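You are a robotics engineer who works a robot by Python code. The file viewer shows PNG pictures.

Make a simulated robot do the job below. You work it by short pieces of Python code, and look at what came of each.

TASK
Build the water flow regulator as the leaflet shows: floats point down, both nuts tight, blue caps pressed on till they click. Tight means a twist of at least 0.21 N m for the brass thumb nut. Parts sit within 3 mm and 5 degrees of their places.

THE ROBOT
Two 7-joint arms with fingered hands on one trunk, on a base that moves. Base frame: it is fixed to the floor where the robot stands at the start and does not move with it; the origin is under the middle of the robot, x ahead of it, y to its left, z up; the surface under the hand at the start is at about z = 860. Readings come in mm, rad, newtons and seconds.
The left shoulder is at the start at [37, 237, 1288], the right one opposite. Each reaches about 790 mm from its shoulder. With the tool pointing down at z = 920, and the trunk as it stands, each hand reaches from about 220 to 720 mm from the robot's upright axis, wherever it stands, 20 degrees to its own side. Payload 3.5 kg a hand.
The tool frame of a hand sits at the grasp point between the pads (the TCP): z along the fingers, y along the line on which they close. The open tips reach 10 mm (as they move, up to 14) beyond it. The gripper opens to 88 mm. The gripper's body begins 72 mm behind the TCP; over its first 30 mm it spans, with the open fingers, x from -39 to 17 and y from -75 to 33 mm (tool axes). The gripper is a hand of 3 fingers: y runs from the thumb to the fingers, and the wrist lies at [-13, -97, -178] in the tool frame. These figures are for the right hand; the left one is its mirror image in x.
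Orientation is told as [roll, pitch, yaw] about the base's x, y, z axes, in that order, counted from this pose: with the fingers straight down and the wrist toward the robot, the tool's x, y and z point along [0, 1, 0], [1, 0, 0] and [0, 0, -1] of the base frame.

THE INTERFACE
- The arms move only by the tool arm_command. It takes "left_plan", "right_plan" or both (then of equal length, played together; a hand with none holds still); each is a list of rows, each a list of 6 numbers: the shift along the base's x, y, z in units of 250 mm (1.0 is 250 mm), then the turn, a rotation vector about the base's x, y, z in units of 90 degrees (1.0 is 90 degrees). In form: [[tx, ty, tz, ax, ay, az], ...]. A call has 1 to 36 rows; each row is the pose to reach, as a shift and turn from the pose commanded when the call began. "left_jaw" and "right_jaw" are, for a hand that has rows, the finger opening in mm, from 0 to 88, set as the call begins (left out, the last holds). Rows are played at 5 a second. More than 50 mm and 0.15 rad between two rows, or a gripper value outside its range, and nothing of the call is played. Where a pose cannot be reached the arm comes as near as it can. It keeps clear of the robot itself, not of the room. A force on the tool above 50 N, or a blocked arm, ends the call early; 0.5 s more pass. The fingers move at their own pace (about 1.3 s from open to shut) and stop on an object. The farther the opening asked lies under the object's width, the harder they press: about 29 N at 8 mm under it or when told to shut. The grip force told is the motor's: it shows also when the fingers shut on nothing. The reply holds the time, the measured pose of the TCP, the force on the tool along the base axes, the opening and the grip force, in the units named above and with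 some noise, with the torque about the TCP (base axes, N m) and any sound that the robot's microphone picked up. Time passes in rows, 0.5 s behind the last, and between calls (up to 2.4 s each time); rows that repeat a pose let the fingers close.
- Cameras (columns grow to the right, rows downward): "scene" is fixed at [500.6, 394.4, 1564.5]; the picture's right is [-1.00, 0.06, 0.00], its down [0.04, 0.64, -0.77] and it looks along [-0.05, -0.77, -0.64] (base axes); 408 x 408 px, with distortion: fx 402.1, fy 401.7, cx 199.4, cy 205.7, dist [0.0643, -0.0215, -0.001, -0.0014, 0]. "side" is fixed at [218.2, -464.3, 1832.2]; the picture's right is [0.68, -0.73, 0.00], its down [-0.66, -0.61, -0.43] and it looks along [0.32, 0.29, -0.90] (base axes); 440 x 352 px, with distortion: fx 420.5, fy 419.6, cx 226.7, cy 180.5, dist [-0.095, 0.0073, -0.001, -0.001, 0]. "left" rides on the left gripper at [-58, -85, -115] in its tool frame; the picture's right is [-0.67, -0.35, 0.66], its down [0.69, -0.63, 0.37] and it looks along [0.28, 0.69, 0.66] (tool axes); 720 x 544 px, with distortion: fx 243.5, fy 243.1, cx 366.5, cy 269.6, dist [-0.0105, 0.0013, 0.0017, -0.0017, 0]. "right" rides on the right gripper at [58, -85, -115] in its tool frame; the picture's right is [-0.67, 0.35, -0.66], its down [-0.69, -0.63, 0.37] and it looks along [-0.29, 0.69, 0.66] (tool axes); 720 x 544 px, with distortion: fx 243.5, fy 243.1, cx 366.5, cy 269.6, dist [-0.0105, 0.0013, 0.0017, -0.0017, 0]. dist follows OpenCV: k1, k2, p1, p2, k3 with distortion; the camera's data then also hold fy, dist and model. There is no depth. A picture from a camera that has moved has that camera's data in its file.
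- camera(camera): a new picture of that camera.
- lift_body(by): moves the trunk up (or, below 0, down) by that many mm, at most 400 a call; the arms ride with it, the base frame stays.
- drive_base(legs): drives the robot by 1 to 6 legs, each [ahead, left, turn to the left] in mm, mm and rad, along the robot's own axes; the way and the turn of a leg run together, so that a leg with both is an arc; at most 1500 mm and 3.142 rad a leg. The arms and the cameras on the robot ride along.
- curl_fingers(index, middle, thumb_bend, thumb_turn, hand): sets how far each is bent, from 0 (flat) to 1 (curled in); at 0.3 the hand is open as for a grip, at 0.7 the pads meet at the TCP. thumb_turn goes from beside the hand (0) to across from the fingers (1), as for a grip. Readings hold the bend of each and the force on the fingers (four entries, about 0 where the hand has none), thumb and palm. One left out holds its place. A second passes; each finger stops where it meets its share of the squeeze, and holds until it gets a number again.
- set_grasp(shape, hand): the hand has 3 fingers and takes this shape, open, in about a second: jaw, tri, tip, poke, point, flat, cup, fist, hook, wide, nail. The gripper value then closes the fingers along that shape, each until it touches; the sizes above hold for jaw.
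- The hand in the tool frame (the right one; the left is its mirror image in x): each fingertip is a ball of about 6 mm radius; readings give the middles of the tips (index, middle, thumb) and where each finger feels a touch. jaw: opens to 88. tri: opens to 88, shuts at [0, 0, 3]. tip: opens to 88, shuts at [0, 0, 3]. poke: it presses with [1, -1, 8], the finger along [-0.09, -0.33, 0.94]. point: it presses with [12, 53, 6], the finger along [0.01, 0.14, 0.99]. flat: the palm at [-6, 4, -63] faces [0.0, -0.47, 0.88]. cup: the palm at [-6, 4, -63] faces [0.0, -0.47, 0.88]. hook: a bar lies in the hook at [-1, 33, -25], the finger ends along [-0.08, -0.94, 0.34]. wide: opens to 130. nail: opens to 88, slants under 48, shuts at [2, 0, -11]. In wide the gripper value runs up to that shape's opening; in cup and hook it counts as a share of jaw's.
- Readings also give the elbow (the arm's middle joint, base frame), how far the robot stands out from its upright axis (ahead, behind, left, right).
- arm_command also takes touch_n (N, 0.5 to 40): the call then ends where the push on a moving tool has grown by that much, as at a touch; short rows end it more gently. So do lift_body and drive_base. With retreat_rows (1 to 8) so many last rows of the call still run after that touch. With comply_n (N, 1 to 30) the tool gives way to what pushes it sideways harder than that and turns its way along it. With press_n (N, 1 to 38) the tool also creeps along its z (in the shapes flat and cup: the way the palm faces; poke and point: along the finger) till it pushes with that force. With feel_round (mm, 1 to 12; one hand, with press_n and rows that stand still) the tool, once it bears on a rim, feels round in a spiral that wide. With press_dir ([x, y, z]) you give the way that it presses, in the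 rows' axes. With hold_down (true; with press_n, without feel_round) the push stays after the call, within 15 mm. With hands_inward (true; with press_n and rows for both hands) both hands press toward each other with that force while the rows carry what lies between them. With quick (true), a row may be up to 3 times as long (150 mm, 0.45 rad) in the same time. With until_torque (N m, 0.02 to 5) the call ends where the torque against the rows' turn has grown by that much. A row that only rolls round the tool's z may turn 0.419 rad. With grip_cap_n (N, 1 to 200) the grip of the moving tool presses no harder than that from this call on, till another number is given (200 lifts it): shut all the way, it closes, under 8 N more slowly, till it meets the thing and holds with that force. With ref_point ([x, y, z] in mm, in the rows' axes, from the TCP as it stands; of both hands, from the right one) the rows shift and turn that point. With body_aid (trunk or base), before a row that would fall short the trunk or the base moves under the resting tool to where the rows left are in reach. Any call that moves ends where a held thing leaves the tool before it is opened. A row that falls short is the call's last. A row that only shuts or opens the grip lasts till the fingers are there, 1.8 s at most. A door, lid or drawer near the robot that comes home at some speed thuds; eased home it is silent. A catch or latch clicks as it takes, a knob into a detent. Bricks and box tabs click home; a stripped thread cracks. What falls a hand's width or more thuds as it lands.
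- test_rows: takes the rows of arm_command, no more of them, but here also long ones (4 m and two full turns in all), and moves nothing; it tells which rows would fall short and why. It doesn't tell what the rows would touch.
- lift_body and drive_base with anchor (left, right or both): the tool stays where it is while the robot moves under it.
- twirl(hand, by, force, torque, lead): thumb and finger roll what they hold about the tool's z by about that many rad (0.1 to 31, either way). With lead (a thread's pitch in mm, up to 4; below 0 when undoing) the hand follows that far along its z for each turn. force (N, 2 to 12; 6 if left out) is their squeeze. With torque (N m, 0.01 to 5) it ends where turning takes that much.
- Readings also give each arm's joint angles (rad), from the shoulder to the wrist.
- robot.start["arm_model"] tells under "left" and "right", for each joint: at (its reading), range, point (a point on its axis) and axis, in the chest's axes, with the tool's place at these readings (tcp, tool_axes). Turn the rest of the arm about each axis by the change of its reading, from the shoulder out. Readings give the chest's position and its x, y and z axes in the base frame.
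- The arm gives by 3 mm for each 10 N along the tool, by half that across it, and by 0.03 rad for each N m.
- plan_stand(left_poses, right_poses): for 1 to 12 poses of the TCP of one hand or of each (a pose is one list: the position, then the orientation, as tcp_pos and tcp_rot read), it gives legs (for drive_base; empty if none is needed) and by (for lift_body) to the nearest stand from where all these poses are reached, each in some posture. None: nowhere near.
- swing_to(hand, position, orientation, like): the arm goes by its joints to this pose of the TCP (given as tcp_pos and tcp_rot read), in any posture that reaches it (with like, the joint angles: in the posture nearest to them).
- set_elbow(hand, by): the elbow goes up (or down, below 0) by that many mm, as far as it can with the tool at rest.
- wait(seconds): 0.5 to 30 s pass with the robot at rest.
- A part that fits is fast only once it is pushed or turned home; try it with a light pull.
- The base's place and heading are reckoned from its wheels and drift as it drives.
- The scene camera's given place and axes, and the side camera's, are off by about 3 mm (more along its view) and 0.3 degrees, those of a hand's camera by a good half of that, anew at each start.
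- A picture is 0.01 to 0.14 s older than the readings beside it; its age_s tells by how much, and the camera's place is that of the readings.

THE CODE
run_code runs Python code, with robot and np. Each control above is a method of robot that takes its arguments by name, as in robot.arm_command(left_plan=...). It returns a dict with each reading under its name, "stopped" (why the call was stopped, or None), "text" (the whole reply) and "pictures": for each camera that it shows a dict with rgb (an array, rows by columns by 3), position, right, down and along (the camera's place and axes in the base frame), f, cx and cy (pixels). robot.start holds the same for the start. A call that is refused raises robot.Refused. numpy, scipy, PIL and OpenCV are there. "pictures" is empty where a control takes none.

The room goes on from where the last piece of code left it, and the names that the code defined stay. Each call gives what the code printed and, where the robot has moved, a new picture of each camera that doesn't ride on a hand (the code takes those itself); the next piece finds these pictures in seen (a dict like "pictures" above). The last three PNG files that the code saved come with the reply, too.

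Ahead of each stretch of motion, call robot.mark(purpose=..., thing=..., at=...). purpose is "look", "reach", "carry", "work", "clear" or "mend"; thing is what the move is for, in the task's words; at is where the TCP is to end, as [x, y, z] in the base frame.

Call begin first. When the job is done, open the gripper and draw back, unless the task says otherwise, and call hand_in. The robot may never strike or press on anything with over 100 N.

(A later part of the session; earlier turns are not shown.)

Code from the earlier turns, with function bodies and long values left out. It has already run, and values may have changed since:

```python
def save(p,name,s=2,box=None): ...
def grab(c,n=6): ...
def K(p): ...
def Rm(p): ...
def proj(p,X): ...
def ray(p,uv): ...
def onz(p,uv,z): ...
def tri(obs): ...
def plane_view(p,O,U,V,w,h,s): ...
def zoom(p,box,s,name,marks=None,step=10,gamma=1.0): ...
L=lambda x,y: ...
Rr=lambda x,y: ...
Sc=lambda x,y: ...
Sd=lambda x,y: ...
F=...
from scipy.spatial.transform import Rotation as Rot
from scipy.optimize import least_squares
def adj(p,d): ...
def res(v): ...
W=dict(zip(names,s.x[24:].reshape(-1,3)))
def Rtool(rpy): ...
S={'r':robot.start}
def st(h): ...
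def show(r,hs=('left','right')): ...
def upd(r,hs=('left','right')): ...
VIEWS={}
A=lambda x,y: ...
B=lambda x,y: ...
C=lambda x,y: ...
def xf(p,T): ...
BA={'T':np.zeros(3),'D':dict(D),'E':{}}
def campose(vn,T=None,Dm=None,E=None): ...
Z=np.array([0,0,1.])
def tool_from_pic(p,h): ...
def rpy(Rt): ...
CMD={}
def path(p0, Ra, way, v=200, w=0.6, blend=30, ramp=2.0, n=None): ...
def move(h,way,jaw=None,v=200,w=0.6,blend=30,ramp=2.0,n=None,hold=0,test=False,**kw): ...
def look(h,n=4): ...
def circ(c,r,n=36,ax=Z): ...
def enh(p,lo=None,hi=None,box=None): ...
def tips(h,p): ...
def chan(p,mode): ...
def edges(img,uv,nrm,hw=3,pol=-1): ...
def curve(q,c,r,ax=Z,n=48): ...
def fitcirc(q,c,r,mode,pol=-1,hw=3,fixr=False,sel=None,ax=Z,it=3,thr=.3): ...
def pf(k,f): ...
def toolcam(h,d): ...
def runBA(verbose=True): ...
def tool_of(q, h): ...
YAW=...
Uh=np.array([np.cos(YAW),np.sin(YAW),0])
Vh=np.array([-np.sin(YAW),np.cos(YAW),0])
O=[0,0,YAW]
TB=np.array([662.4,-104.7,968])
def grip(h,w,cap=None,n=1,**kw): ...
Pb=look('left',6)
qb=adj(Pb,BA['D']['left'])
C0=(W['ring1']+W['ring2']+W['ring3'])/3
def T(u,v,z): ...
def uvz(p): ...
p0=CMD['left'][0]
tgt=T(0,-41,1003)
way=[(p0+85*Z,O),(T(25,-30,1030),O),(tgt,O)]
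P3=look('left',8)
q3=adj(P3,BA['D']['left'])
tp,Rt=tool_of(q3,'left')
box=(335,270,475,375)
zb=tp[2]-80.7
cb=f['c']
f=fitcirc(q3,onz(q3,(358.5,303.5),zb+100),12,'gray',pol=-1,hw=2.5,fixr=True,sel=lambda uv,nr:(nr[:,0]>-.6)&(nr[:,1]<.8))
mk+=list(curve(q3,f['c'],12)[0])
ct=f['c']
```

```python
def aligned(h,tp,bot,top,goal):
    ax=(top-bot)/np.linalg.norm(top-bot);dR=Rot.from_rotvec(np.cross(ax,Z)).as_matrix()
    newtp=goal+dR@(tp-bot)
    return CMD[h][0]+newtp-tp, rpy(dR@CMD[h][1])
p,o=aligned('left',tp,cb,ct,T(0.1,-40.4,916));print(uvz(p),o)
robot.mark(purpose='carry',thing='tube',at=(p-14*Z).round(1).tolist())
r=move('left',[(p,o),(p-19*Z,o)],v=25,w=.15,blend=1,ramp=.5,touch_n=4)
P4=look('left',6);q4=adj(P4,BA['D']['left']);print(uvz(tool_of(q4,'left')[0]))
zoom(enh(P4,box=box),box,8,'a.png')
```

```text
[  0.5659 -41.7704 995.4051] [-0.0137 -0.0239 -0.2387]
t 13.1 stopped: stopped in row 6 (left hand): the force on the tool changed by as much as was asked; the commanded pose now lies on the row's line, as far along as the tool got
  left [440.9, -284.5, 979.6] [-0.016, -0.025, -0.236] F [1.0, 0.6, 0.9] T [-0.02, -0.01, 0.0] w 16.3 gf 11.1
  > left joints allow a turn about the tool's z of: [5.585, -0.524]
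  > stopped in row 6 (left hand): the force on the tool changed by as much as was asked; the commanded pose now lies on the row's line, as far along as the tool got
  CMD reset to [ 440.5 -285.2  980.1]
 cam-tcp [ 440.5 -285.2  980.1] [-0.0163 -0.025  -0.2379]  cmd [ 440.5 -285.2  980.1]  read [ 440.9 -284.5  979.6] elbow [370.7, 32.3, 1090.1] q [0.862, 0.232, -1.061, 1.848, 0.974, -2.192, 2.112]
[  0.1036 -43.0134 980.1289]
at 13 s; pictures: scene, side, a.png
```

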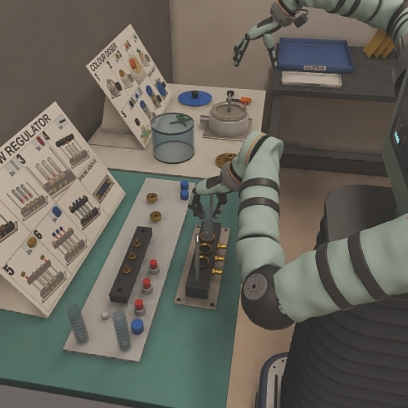

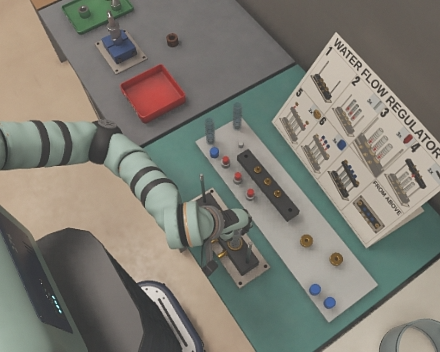

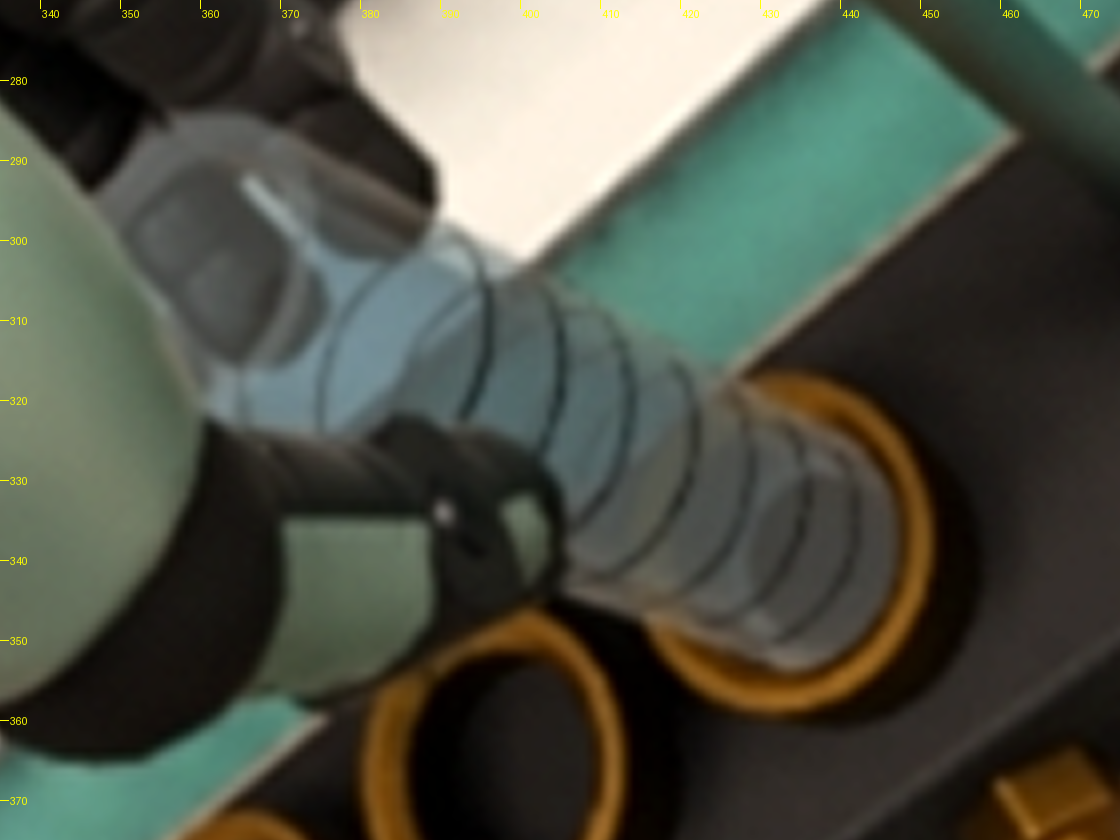

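```python
def feats(q,keys,show=False):
    obs={}
    for k in keys:
        uv=proj(q,W[k])[0]
        if not(8<uv[0]<712 and 8<uv[1]<536): continue
        if k.startswith('scr'): f=fitcirc(q,W[k],4.3,'dark',hw=4)
        elif k.startswith('ring'): f=fitcirc(q,W[k],16.65,'brass',hw=4)
        elif k.startswith('fl'): f=fitcirc(q,W[k],7.7,'red',hw=4)
        elif k.startswith('cap'): f=fitcirc(q,W[k],11.5,'blue',hw=4)
        elif k.startswith('hole'): f=fitcirc(q,W[k],4.8,'dark',hw=4)
        print('  ',k,'d(u,v)',(uvz(f['c'])-uvz(W[k]))[:2].round(2),'r %.2f med %.2f n %d'%(f['r'],f['rms'],f['n']))
        obs[k]=f['uv']
    return obs
o3=feats(q3,['scr_nr','scr_fr','scr_nl','ring1','ring2'])
o4=feats(q4,['scr_nr','scr_fr','scr_nl','ring1'])
P4b=look('left',2)
```

```text
scr_nr d(u,v) [ 0.22 -0.06] r 4.19 med 0.09 n 48
   scr_fr d(u,v) [0.22 0.09] r 4.22 med 0.10 n 48
   scr_nl d(u,v) [ 0.08 -0.51] r 4.20 med 0.09 n 48
   ring1 d(u,v) [ 0.15 -0.88] r 16.67 med 0.19 n 48
   ring2 d(u,v) [ 0.15 -0.49] r 16.64 med 0.11 n 48
   scr_nr d(u,v) [-0.14 -1.13] r 4.24 med 0.10 n 48
   scr_fr d(u,v) [-0.51 -1.12] r 4.22 med 0.10 n 48
   scr_nl d(u,v) [-0.03 -2.09] r 4.25 med 0.10 n 48
   ring1 d(u,v) [-0.03 -2.48] r 16.70 med 0.20 n 48
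 cam-tcp [ 440.5 -285.2  980.1] [-0.0163 -0.025  -0.2379]  cmd [ 440.5 -285.2  980.1]  read [ 440.9 -284.5  979.6] elbow [370.7, 32.3, 1090.1] q [0.862, 0.232, -1.061, 1.848, 0.974, -2.192, 2.112]
at 13 s; pictures: none, as the robot has not moved
```

```python
VIEWS['3left']=dict(pic=P3,cam='left',pre=False,obs=o3)
SPEC={'scr':(4.22,'dark'),'rin':(16.65,'brass'),'fl':(7.7,'red'),'cap':(11.5,'blue'),'hol':(4.8,'dark')}
GONE=set()
def locate(h,n=6,p=None,verbose=True,extra=None,skip=()):
    p=p or grab(h,n);q=adj(p,BA['D'][h]);obs={}
    for k in W:
        sp=SPEC.get(k[:3]) or SPEC.get(k[:2])
        if not sp or k in GONE or k in skip: continue
        if (W[k]-q['position'])@q['along']<30: continue
        uv=proj(q,W[k])[0]
        if not(12<uv[0]<708 and 12<uv[1]<532): continue
        try: f=fitcirc(q,W[k],sp[0],sp[1],hw=4)
        except Exception as e: continue
        if abs(f['r']-sp[0])<.35 and f['rms']<.22 and f['n']>=38 and np.linalg.norm(f['c']-W[k])<4: obs[k]=f['uv']
    if extra: obs.update(extra)
    ks=list(obs)
    def f(d): return np.r_[d/np.array([1,1,1,.002,.002,.002]),((proj(adj(q,d),[W[k] for k in ks])-np.array([obs[k] for k in ks]))/.35).ravel() if ks else []]
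    s=least_squares(f,np.zeros(6),loss='soft_l1');q2=adj(q,s.x)
    tp,Rt=tool_of(q2,h)
    if verbose:
        print(' loc',ks,'d',s.x.round(4),'maxres %.2f'%(np.abs(s.fun[6:]).max()*.35 if ks else 0))
        print(' tool uvz',uvz(tp).round(2),rpy(Rt).round(4),'| cmd',uvz(CMD[h][0]).round(2),rpy(CMD[h][1]).round(4),'| read',uvz(st(h)[0]).round(2),'elbow',uvz(S['r'][h+'_elbow']).round())
    q2['obs']=obs;q2['raw']=p
    return q2,tp,Rt
q,tp,Rt=locate('left',p=P4)
CMD['left']=(tp,Rt)
TA=np.array([617.0,-36.8,967]);print(uvz(TA))
g=TA-1.0*Vh-19*Z-0.3*Uh
def move2(h,segs,jaw=None,lead=0,test=False,**kw):
    # several eased segments in one call; lead: rows that only work the grip
    p0,Ra=CMD[h];rows=[[0]*6]*lead;cur=(p0,Ra)
    for way,opt in segs:
        rr,end=path(*cur,way,**opt)
        for x in rr:
            rv=(Rot.from_rotvec(x[3:]*np.pi/2)*Rot.from_matrix(cur[1]@Ra.T)).as_rotvec()/(np.pi/2)
            rows.append(list((cur[0]-p0)/250+x[:3])+list(rv))
        cur=end
    rows=[[float(a) for a in x] for x in rows]
    t=robot.test_rows(**{h+'_plan':rows})['text']
    if test or not t.startswith('every row'):
        print(len(rows),t);return None
    a={h+'_plan':rows}
    if jaw is not None:a[h+'_jaw']=jaw
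    r=upd(robot.arm_command(**a,**kw),(h,))
    if r['stopped']:
        CMD[h]=(st(h)[0],cur[1]);print('  CMD reset')
    else: CMD[h]=cur
    return r
robot.mark(purpose='reach',thing='second tube',at=g.round(1).tolist())
move2('left',[([(tp+65*Z,O),(T(70,80,1065),O),(g+75*Z,O),(g+28*Z,O)],dict(v=200,blend=30,ramp=1.5)),([(g,O)],dict(v=80,ramp=1))],jaw=44,lead=1)
q,tp,Rt=locate('left')
box=(320,250,500,400)
zoom(enh(q,box=box),box,7,'a.png',marks=proj(q,np.vstack([circ(TA,12),circ(TA-100*Z,12)])))
```

```text
loc ['scr_nl', 'scr_nr', 'scr_fr', 'ring1', 'ring2', 'fl1', 'cap2'] d [-1.3897  0.6092 -0.4513  0.0002  0.0007  0.0002] maxres 0.48
 tool uvz [ -0.12 -41.7  981.15] [-0.0159 -0.0254 -0.2374] | cmd [  0.1  -43.01 980.13] [-0.0137 -0.0239 -0.2387] | read [  0.31 -42.27 979.6 ] elbow [-143.  249. 1090.]
[112.8023 240.0641 967.    ]
t 17.8 stopped: None
  left [619.1, -39.7, 945.6] [0.003, 0.0, -0.241] F [-0.2, 0.6, 0.6] T [0.01, 0.0, -0.01] w 43.1 gf 0.0
  > left joints allow a turn about the tool's z of: [2.443, -2.094]
 loc ['holeL', 'fl1', 'fl2', 'fl3', 'cap1'] d [-1.5733 -0.745  -0.9149 -0.0022 -0.0001 -0.0012] maxres 0.20
 tool uvz [113.6  238.86 947.85] [ 0.003  -0.0019 -0.2406] | cmd [112.5  239.06 948.  ] [ 0.      0.     -0.2389] | read [115.53 237.74 945.6 ] elbow [-215.  425. 1100.]
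at 18 s; pictures: scene, side, a.png
```

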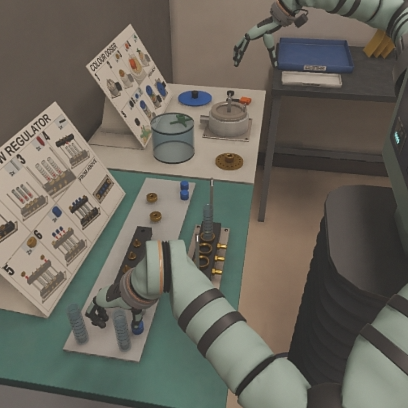

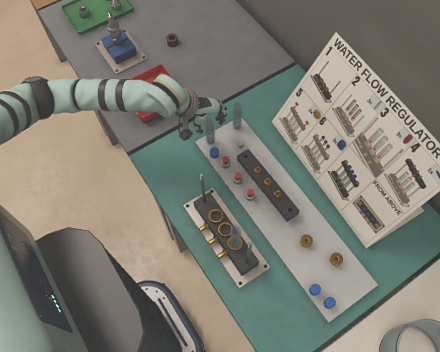

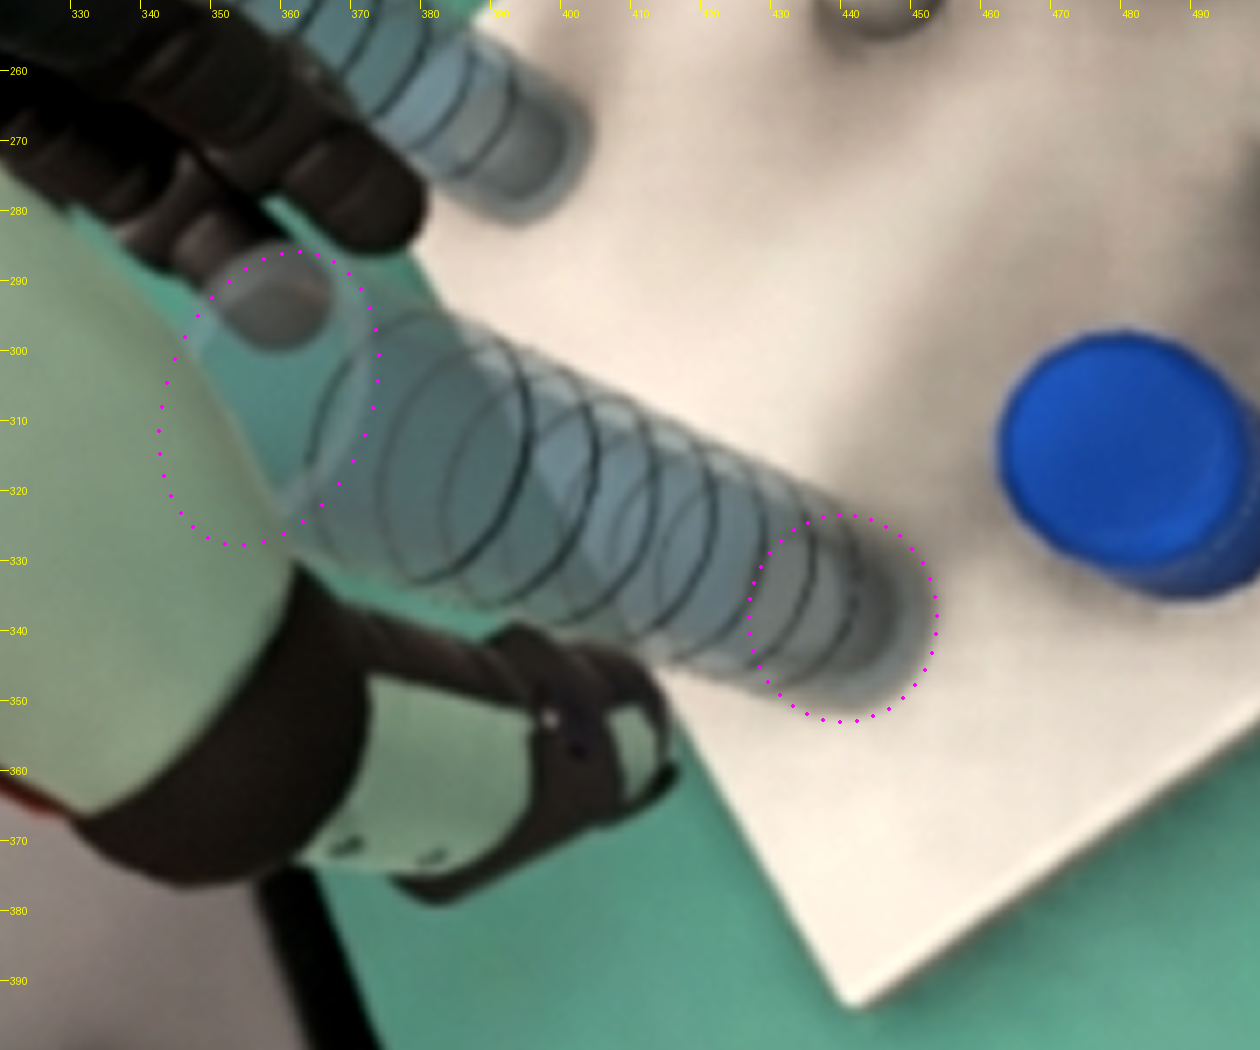

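```python
f=fitcirc(q,onz(q,(391,268),867),12,'dark',pol=-1,hw=2.5,fixr=True,sel=lambda uv,nr:nr[:,0]+.6*nr[:,1]>.1);pf('tCbot',f);TC=f['c']+100*Z;print(uvz(TC))
GONE.add('ring3')
grip('left',10,cap=12)
zgrip=tp[2]-867
p0=CMD['left'][0]
tgt=T(0.5,-1,1002)
robot.mark(purpose='carry',thing='second tube',at=T(0,-1,982).round(1).tolist())
move2('left',[([(p0+90*Z,O),(T(50,8,1035),O),(tgt+12*Z+3*Uh,O)],dict(v=180,blend=35,ramp=2)),([(tgt,O)],dict(v=60,ramp=.5,n=2))])
q,tp,Rt=locate('left',skip=('ring2',))
def heldtube(q,tp,zg,guess_b=(440,339),guess_t=(358,303.5)):
    zb=tp[2]-zg;mk=[]
    f=fitcirc(q,onz(q,guess_b,zb),12,'gray',pol=-1,hw=3,fixr=True,sel=lambda uv,nr:nr[:,0]>.15);pf('bot',f);cb=f['c']
    f=fitcirc(q,onz(q,guess_t,zb+100),12,'gray',pol=-1,hw=2.5,fixr=True,sel=lambda uv,nr:(nr[:,0]>-.6)&(nr[:,1]<.8));pf('top',f);ct=f['c']
    print('bot',uvz(cb),'top',uvz(ct))
    box=(335,270,475,375)
    zoom(enh(q,box=box),box,9,'a.png',marks=np.vstack([curve(q,cb,12)[0],curve(q,ct,12)[0]]))
    return cb,ct
cb,ct=heldtube(q,tp,zgrip)
zoom(q,(300,200,660,544),3,'b.png')
```

```text
tCbot [706.02 -56.3  867.  ] r 12.00 [392.09 270.79] med 0.58 n 22
[203.9101 242.1797 967.    ]
t 19.0 stopped: None
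  left [619.1, -39.7, 945.4] [0.003, 0.0, -0.241] F [0.2, 0.9, 0.8] T [0.01, 0.02, 0.01] w 16.7 gf 8.1
  > left joints allow a turn about the tool's z of: [2.443, -2.094]
  tips [[-4.3, 14.0, 3.9], [8.8, 13.2, 3.5], [0.6, -15.8, 2.2]] [6.1, 2.4, 0.1, 0.0, 8.1, 0.0]
t 22.3 stopped: None
  left [451.7, -244.6, 1000.1] [0.003, 0.0, -0.241] F [0.2, -0.2, -0.4] T [0.01, 0.01, 0.0] w 16.4 gf 9.0
  > left joints allow a turn about the tool's z of: [5.585, -0.349]
 loc ['scr_nl', 'scr_nr', 'scr_fr', 'ring1', 'holeR', 'cap2', 'cap3'] d [-0.1425  0.0763 -0.9421 -0.0007 -0.0011 -0.0005] maxres 0.23
 tool uvz [   1.26    0.24 1001.53] [ 0.0016 -0.0007 -0.2394] | cmd [   0.5   -1.  1002. ] [ 0.      0.     -0.2389] | read [   1.37   -0.95 1000.1 ] elbow [-154.  278. 1076.]
bot [ 451.94 -240.1   920.69] r 12.00 [437.88 339.44] med 0.01 n 21
top [ 455.95 -242.63 1020.69] r 12.00 [354.56 301.15] med 0.21 n 20
bot [  0.5294   3.4834 920.6868] top [   5.0296    1.9753 1020.6868]
at 22 s; pictures: scene, side, a.png, b.png
```

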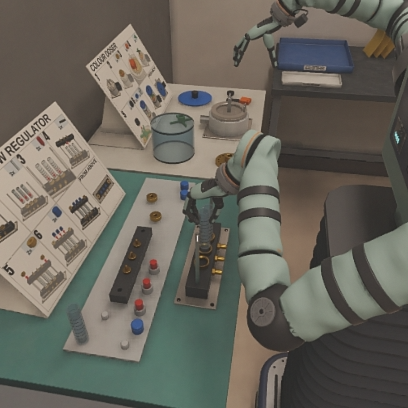

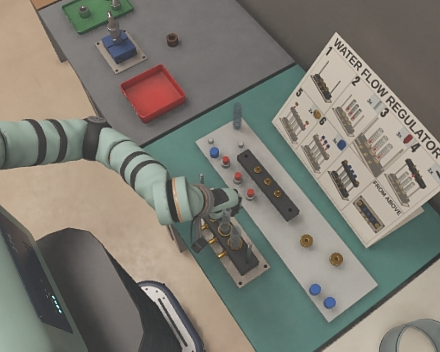

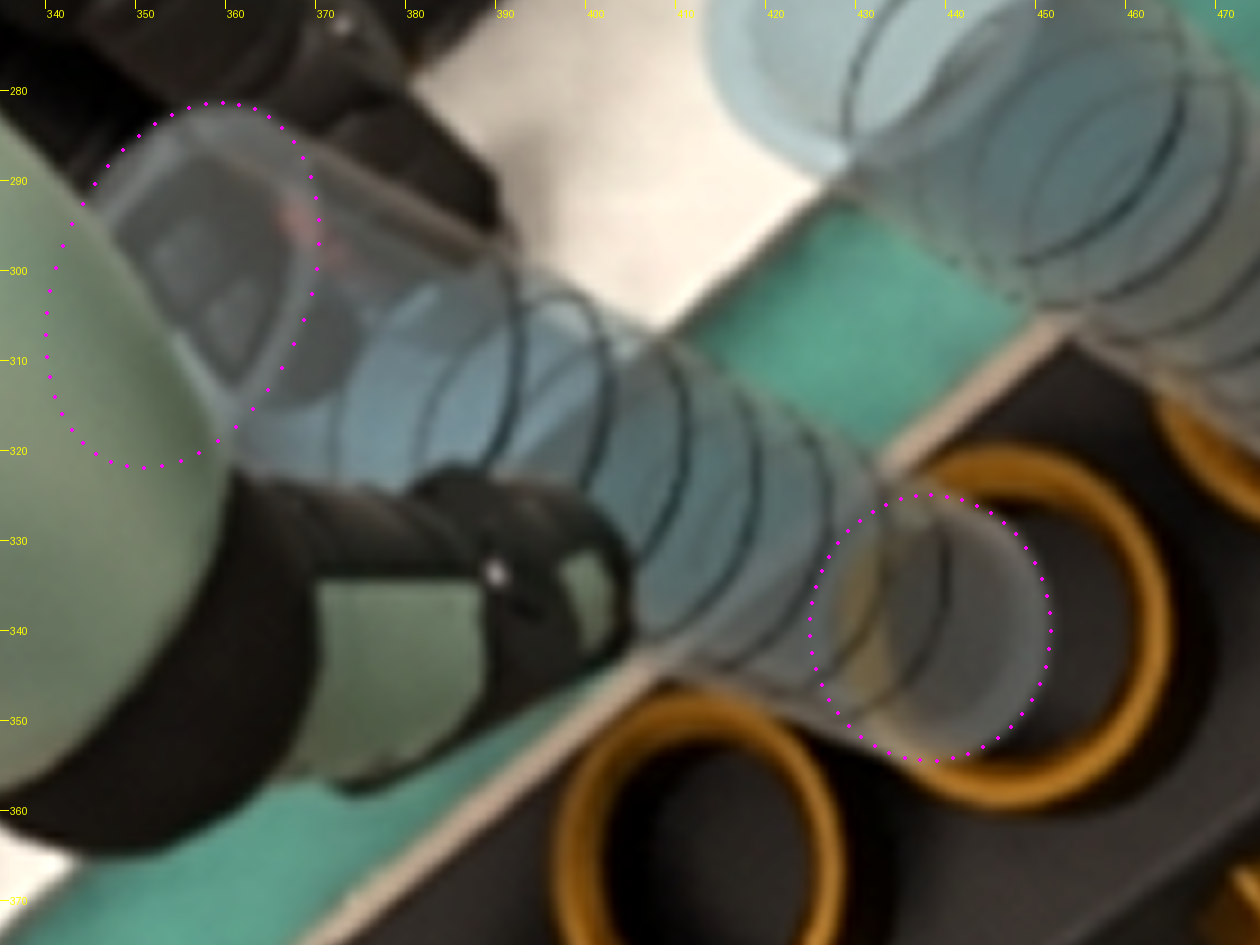

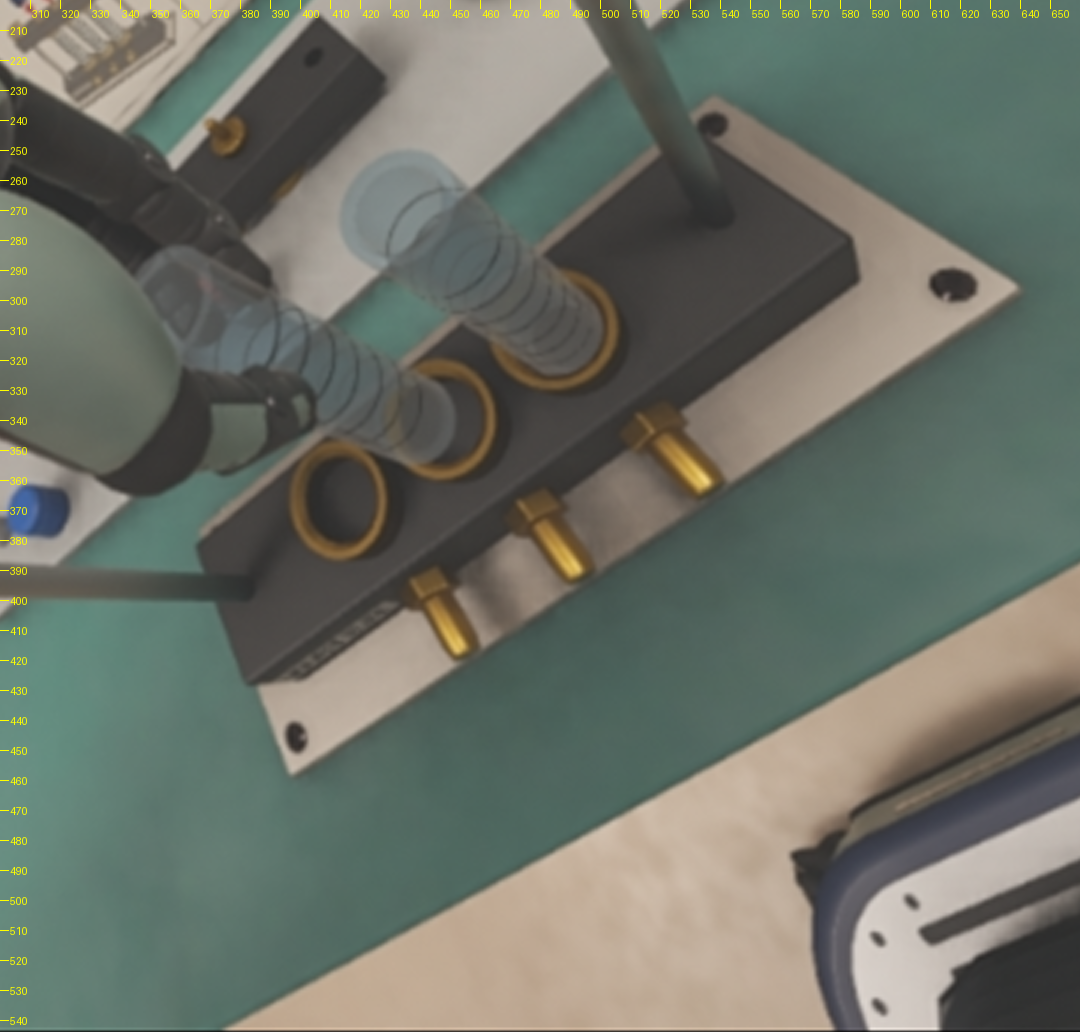

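```python
def solve_tube(q,tp,Rt,cb,ct):
    ub,ut=proj(q,cb)[0],proj(q,ct)[0];best=None
    for dz in np.arange(-6,8,.1):
        b=onz(q,ub,cb[2]+dz);t=onz(q,ut,ct[2]+dz)
        s=(tp[2]-3-b[2])/(t[2]-b[2]);m=Rt.T@(b+s*(t-b)-tp)
        e=np.hypot(m[0]-.7,m[1]+.2)
        if best is None or e<best[0]: best=(e,dz,b,t,m)
    print('dz %.1f miss %.2f'%(best[1],best[0]),'bot',uvz(best[2]).round(1),'top',uvz(best[3]).round(1))
    return best[2],best[3]
cb2,ct2=solve_tube(q,tp,Rt,cb,ct)
f=fitcirc(q,T(0,-40,1002),12,'blue',pol=0,hw=3);pf('tube3 top',f);print(uvz(f['c']))
p,o=aligned('left',tp,cb2,ct2,T(0.1,-0.2,916));print(uvz(p),o)
r=move('left',[(p,o),(p-18*Z,o)],v=25,w=.15,blend=1,ramp=.5,touch_n=3)
q,tp,Rt=locate('left',skip=('ring2',))
box=(335,270,475,375)
zoom(enh(q,box=box),box,8,'a.png')
```

```text
dz 3.2 miss 0.36 bot [ -0.9   2.5 923.9] top [   2.     0.  1023.9]
tube3 top [ 439.5  -282.63 1002.  ] r 11.79 [431.59 268.91] med 0.16 n 39
[  -1.4861  -40.7853 1002.    ]
[ -0.7655  -1.791  994.1751] [-0.0249 -0.0289 -0.2385]
t 24.3 stopped: stopped in row 6 (left hand): the force on the tool changed by as much as was asked; the commanded pose now lies on the row's line, as far along as the tool got
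  left [450.3, -245.3, 976.3] [-0.021, -0.03, -0.238] F [-0.2, 0.0, 1.8] T [0.0, 0.02, 0.01] w 16.9 gf 9.8
  > left joints allow a turn about the tool's z of: [5.585, -0.698]
  > stopped in row 6 (left hand): the force on the tool changed by as much as was asked; the commanded pose now lies on the row's line, as far along as the tool got
  CMD reset to [ 450.3 -244.6  977. ]
 loc ['scr_nl', 'scr_nr', 'scr_fr', 'ring1', 'cap1'] d [-1.1018  0.1776 -0.4182 -0.0006 -0.0004 -0.0002] maxres 0.39
 tool uvz [  0.03  -0.62 977.93] [-0.024  -0.0297 -0.2383] | cmd [  0.04  -1.29 977.02] [-0.0249 -0.0289 -0.2385] | read [  0.17  -1.96 976.3 ] elbow [-163.  288. 1072.]
at 24 s; pictures: scene, side, a.png
```

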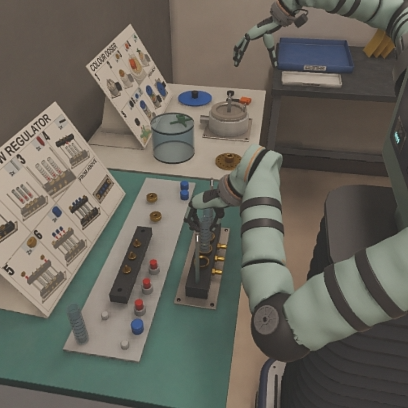

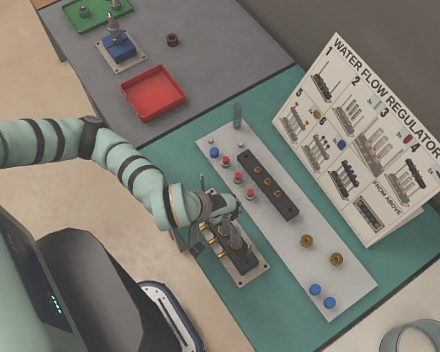

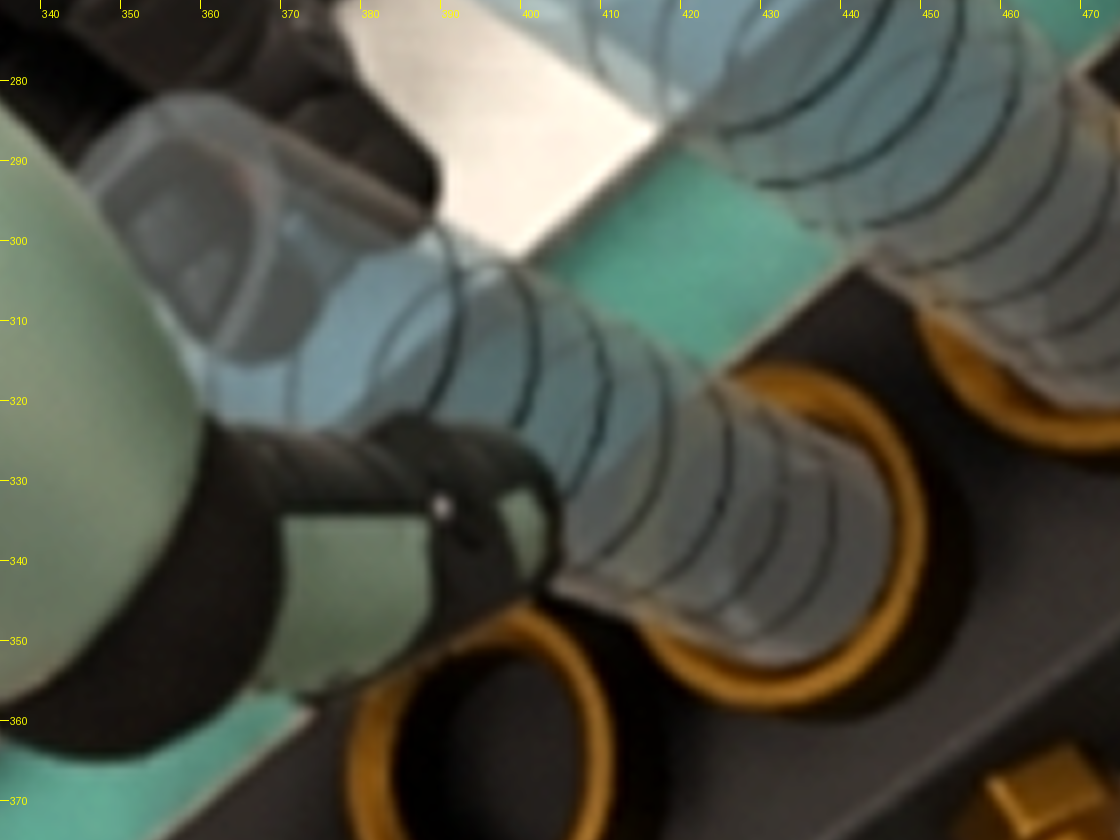

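```python
GONE.add('ring2')
est={}
for k in ['tA','tB','tC']:
    t=tri([(campose('0'+c),uv) for c,uv in F[k+'top'].items()])[0];b=tri([(campose('0'+c),uv) for c,uv in F[k+'bot'].items()])[0]
    est[k]=(t+b)/2;print(k,t.round(1),b.round(1))
bias=((TA+[0.4,0,0]-est['tA'])+(TB-est['tB']))/2;TC=est['tC']+bias;TC[2]=967;print(TC,uvz(TC))
CMD['left']=(tp,Rt)
g=TC-1.0*Vh-17*Z-0.5*Uh
robot.mark(purpose='reach',thing='third tube',at=g.round(1).tolist())
move2('left',[([(tp+65*Z,O),(T(85,75,1060),O),(g+75*Z,O),(g+28*Z,O)],dict(v=200,blend=30,ramp=1.5)),([(g,O)],dict(v=80,ramp=1))],jaw=44,lead=1)
q,tp,Rt=locate('left');QC=q
box=(320,250,500,400)
zoom(enh(q,box=box),box,7,'a.png',marks=proj(q,np.vstack([circ(TC,12),circ(TC-100*Z,12)])))
```

```text
tA [615.3 -38.9 968.8] [617.6 -35.7 868.7]
tB [ 660.  -105.9  967.7] [ 663.6 -104.2  868.9]
tC [698.  -57.4 967.8] [700.8 -56.3 869.9]
[700.1727 -56.4388 967.    ] [198.2601 240.6634 967.    ]
t 29.0 stopped: None
  left [699.5, -57.9, 948.8] [0.0, 0.002, -0.238] F [-0.3, 0.2, 0.8] T [0.01, -0.01, -0.04] w 42.8 gf 0.1
  > left joints allow a turn about the tool's z of: [1.222, -1.571]
 loc ['holeL', 'fl1', 'cap1'] d [-1.8636 -0.8154 -0.1191 -0.0002  0.0004  0.0002] maxres 0.12
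 tool uvz [197.66 238.99 950.58] [ 0.0007  0.003  -0.2389] | cmd [197.76 239.66 950.  ] [ 0.      0.     -0.2389] | read [197.95 239.08 948.8 ] elbow [-160.  372. 1116.]
at 29 s; pictures: scene, side, a.png
```

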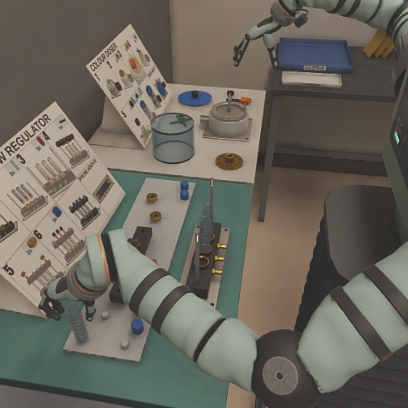

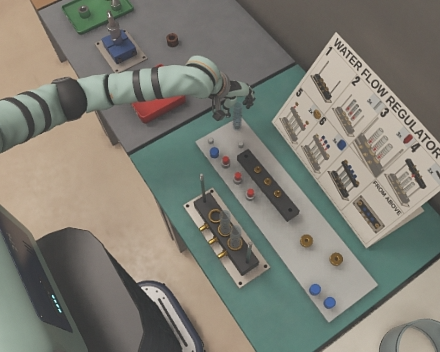

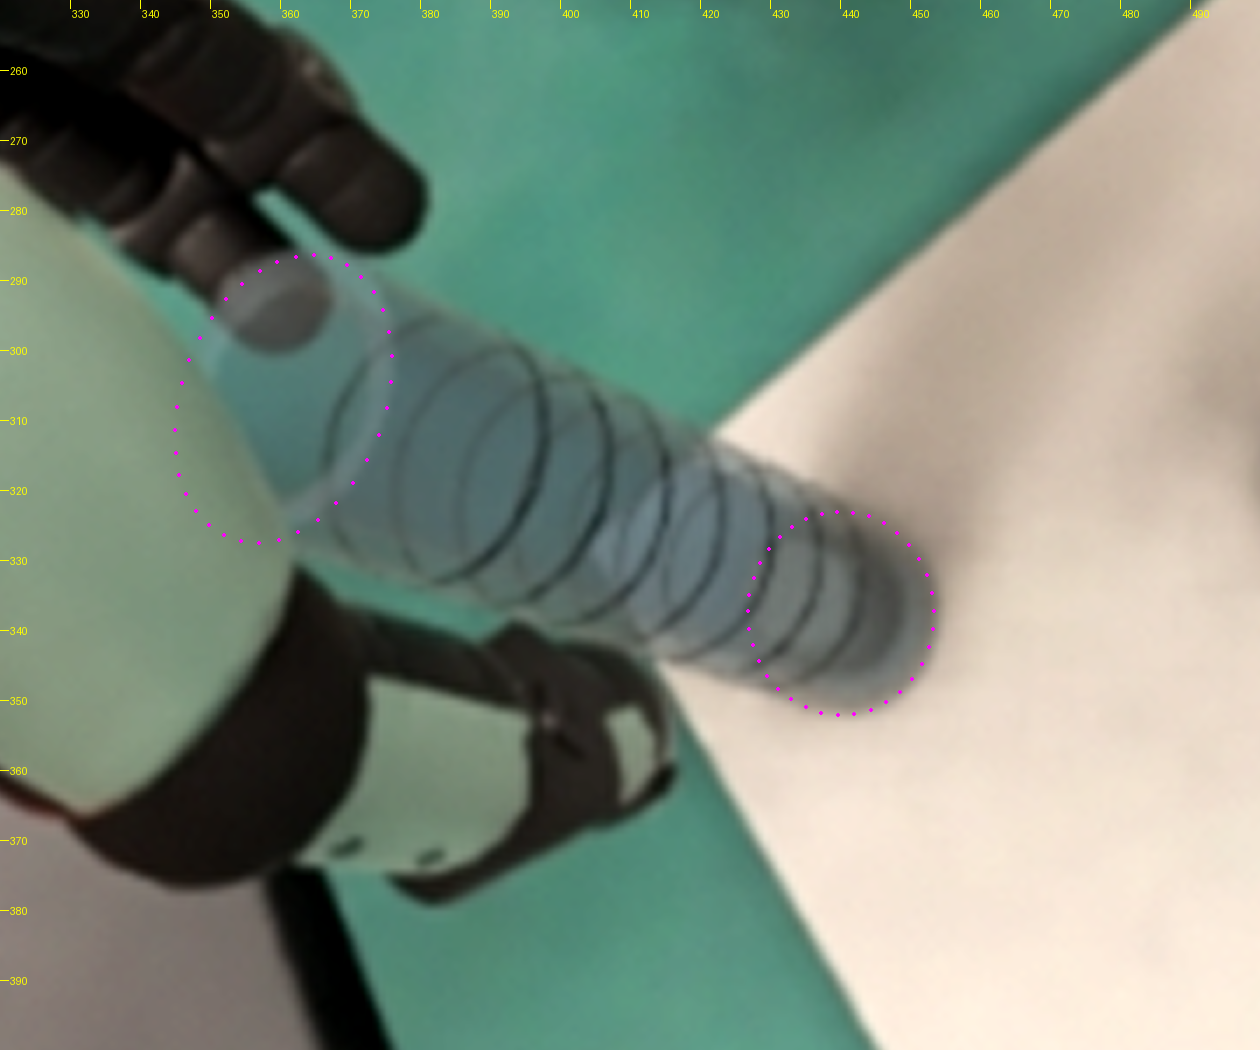

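```python
grip('left',10,cap=12)
zgrip=tp[2]-867
p0=CMD['left'][0]
o1=[-0.012,-0.02,YAW]
tgt=T(0,39,1004)
robot.mark(purpose='carry',thing='third tube',at=T(0,39,983).round(1).tolist())
move2('left',[([(p0+90*Z,O),(T(65,42,1040),O),(tgt+12*Z+4*Uh,o1)],dict(v=180,blend=35,ramp=2)),([(tgt,o1)],dict(v=60,ramp=.5,n=2))])
q,tp,Rt=locate('left',skip=('ring1',))
cb,ct=heldtube(q,tp,zgrip,guess_t=(359,304.5))
cb2,ct2=solve_tube(q,tp,Rt,cb,ct)
zoom(q,(300,200,660,544),3,'b.png')
```

```text
t 30.3 stopped: None
  left [699.2, -58.1, 948.6] [0.0, 0.002, -0.238] F [-0.1, 0.0, 0.2] T [-0.03, -0.01, 0.02] w 18.2 gf 8.3
  > left joints allow a turn about the tool's z of: [1.222, -1.571]
  tips [[-5.7, 15.4, 3.1], [8.5, 15.4, 2.7], [1.5, -15.4, 1.8]] [4.6, 2.9, 0.1, 0.0, 7.1, 0.0]
t 33.7 stopped: None
  left [459.5, -206.4, 1003.4] [-0.008, -0.021, -0.237] F [0.1, 0.3, 0.0] T [-0.01, -0.01, 0.01] w 19.8 gf 12.5
  > left joints allow a turn about the tool's z of: [5.585, -0.524]
 loc ['scr_nl', 'scr_nr', 'fl3'] d [-1.0493 -0.1067 -0.0119 -0.0002  0.0003 -0.0007] maxres 0.28
 tool uvz [  -0.81   39.03 1003.6 ] [-0.0102 -0.0203 -0.2359] | cmd [   0.   39. 1004.] [-0.012  -0.02   -0.2389] | read [  -0.09   38.01 1003.4 ] elbow [-177.  301. 1063.]
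bot [ 461.53 -203.13  920.02] r 12.00 [438.37 339.26] med 0.08 n 22
top [ 459.73 -205.76 1020.02] r 12.00 [361.94 303.22] med 0.46 n 11
bot [  1.1062  41.6729 920.0249] top [  -0.0192   38.6859 1020.0249]
dz 0.8 miss 0.97 bot [  0.8  41.4 920.8] top [  -0.7   38.2 1020.8]
at 34 s; pictures: scene, side, a.png, b.png
```

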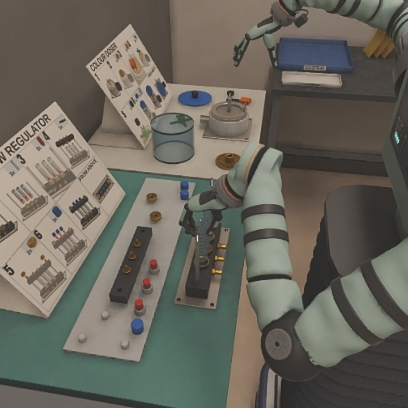

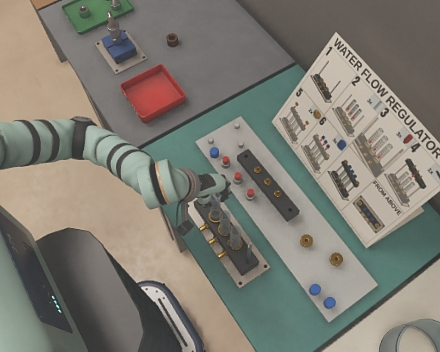

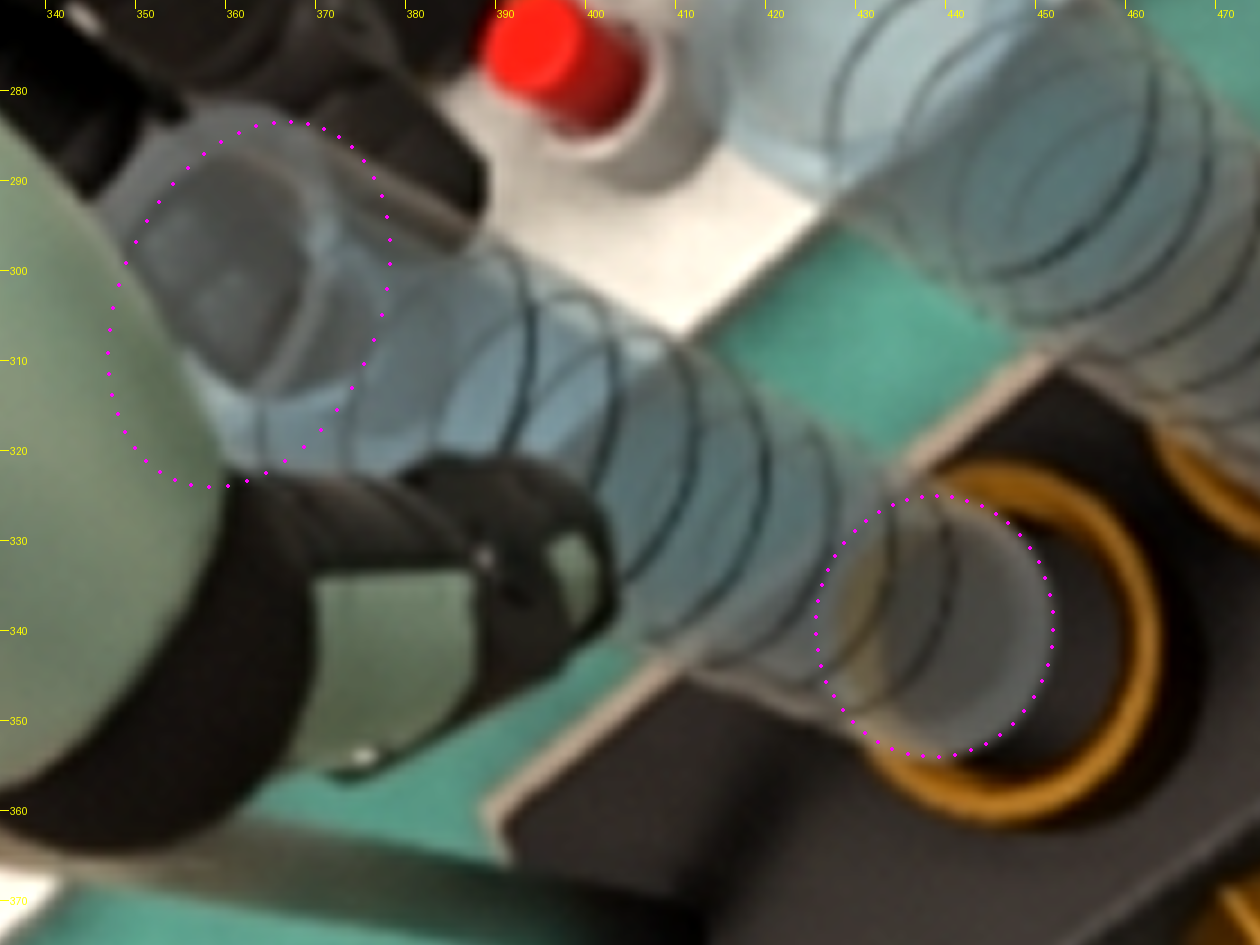

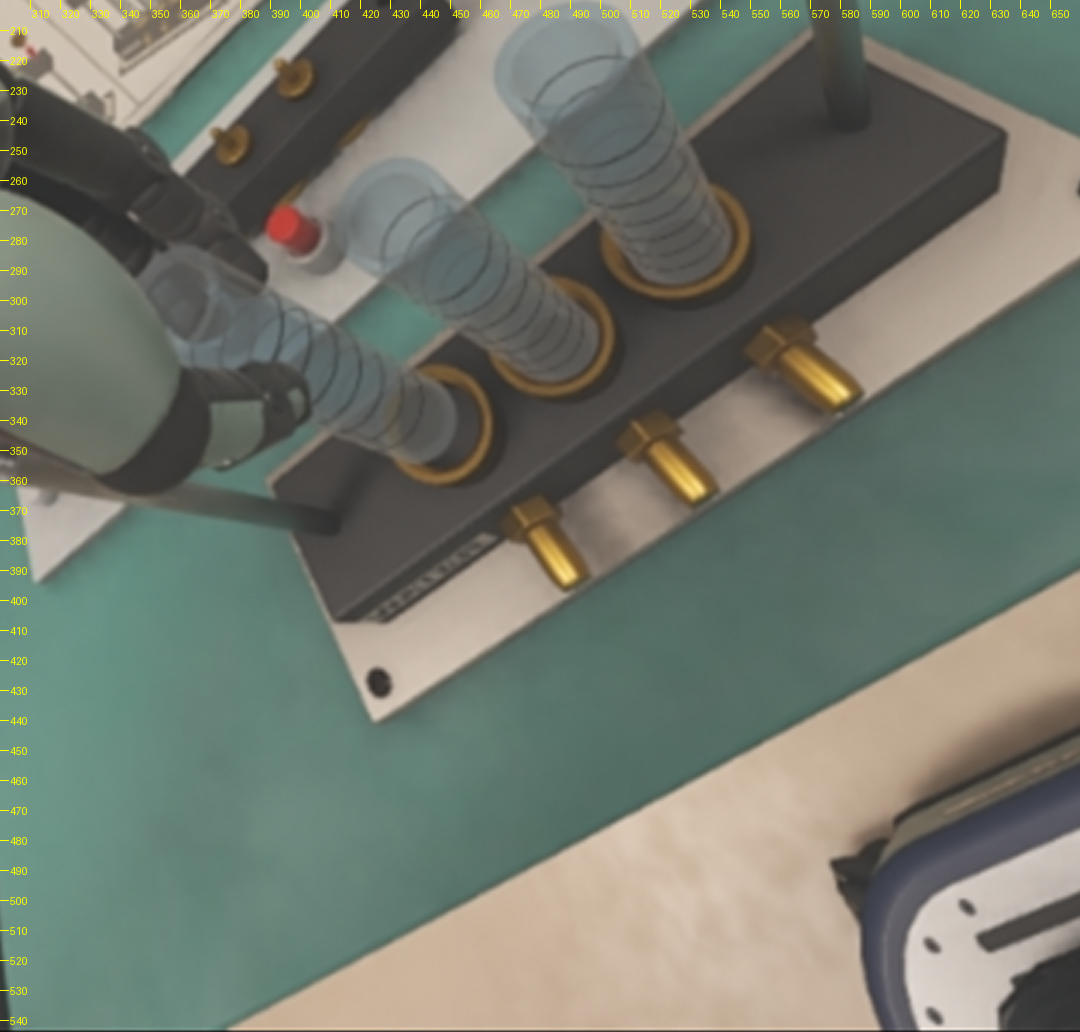

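```python
cb,ct=heldtube(q,tp,zgrip,guess_t=(356.0,301.5))
print(S['r']['left_fingertips'],S['r']['left_finger forces'])
def solve_tube(q,tp,Rt,cb,ct,cen=(.7,-.2)):
    ub,ut=proj(q,cb)[0],proj(q,ct)[0];best=None
    for dz in np.arange(-6,8,.1):
        b=onz(q,ub,cb[2]+dz);t=onz(q,ut,ct[2]+dz)
        s=(tp[2]-3-b[2])/(t[2]-b[2]);m=Rt.T@(b+s*(t-b)-tp)
        e=np.hypot(m[0]-cen[0],m[1]-cen[1])
        if best is None or e<best[0]: best=(e,dz,b,t,m)
    print('dz %.1f miss %.2f'%(best[1],best[0]),'bot',uvz(best[2]).round(1),'top',uvz(best[3]).round(1))
    return best[2],best[3]
cb2,ct2=solve_tube(q,tp,Rt,cb,ct,(0.9,0.8))
f=fitcirc(q,W['ring1'],16.65,'brass',fixr=True,sel=lambda uv,nr:nr[:,0]>-.1);pf('ring1',f);print(uvz(f['c']))
```

```text
bot [ 461.53 -203.13  920.02] r 12.00 [438.37 339.26] med 0.08 n 22
top [ 464.53 -204.43 1020.02] r 12.00 [356.8  300.54] med 0.09 n 21
bot [  1.1062  41.6729 920.0249] top [   4.3325   41.114  1020.0249]
[[-5.7, 15.4, 3.1], [8.5, 15.4, 2.7], [-0.6, -13.8, 2.1]] [7.0, 3.3, 0.0, 0.0, 9.5, 0.1]
dz 3.8 miss 0.73 bot [ -0.6  40.6 923.8] top [   0.7   38.9 1023.8]
ring1 [ 459.93 -204.75  912.77] r 16.65 [444.75 340.68] med 0.05 n 24
[ -0.0662  39.7142 912.7684]
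at 34 s; pictures: a.png
```

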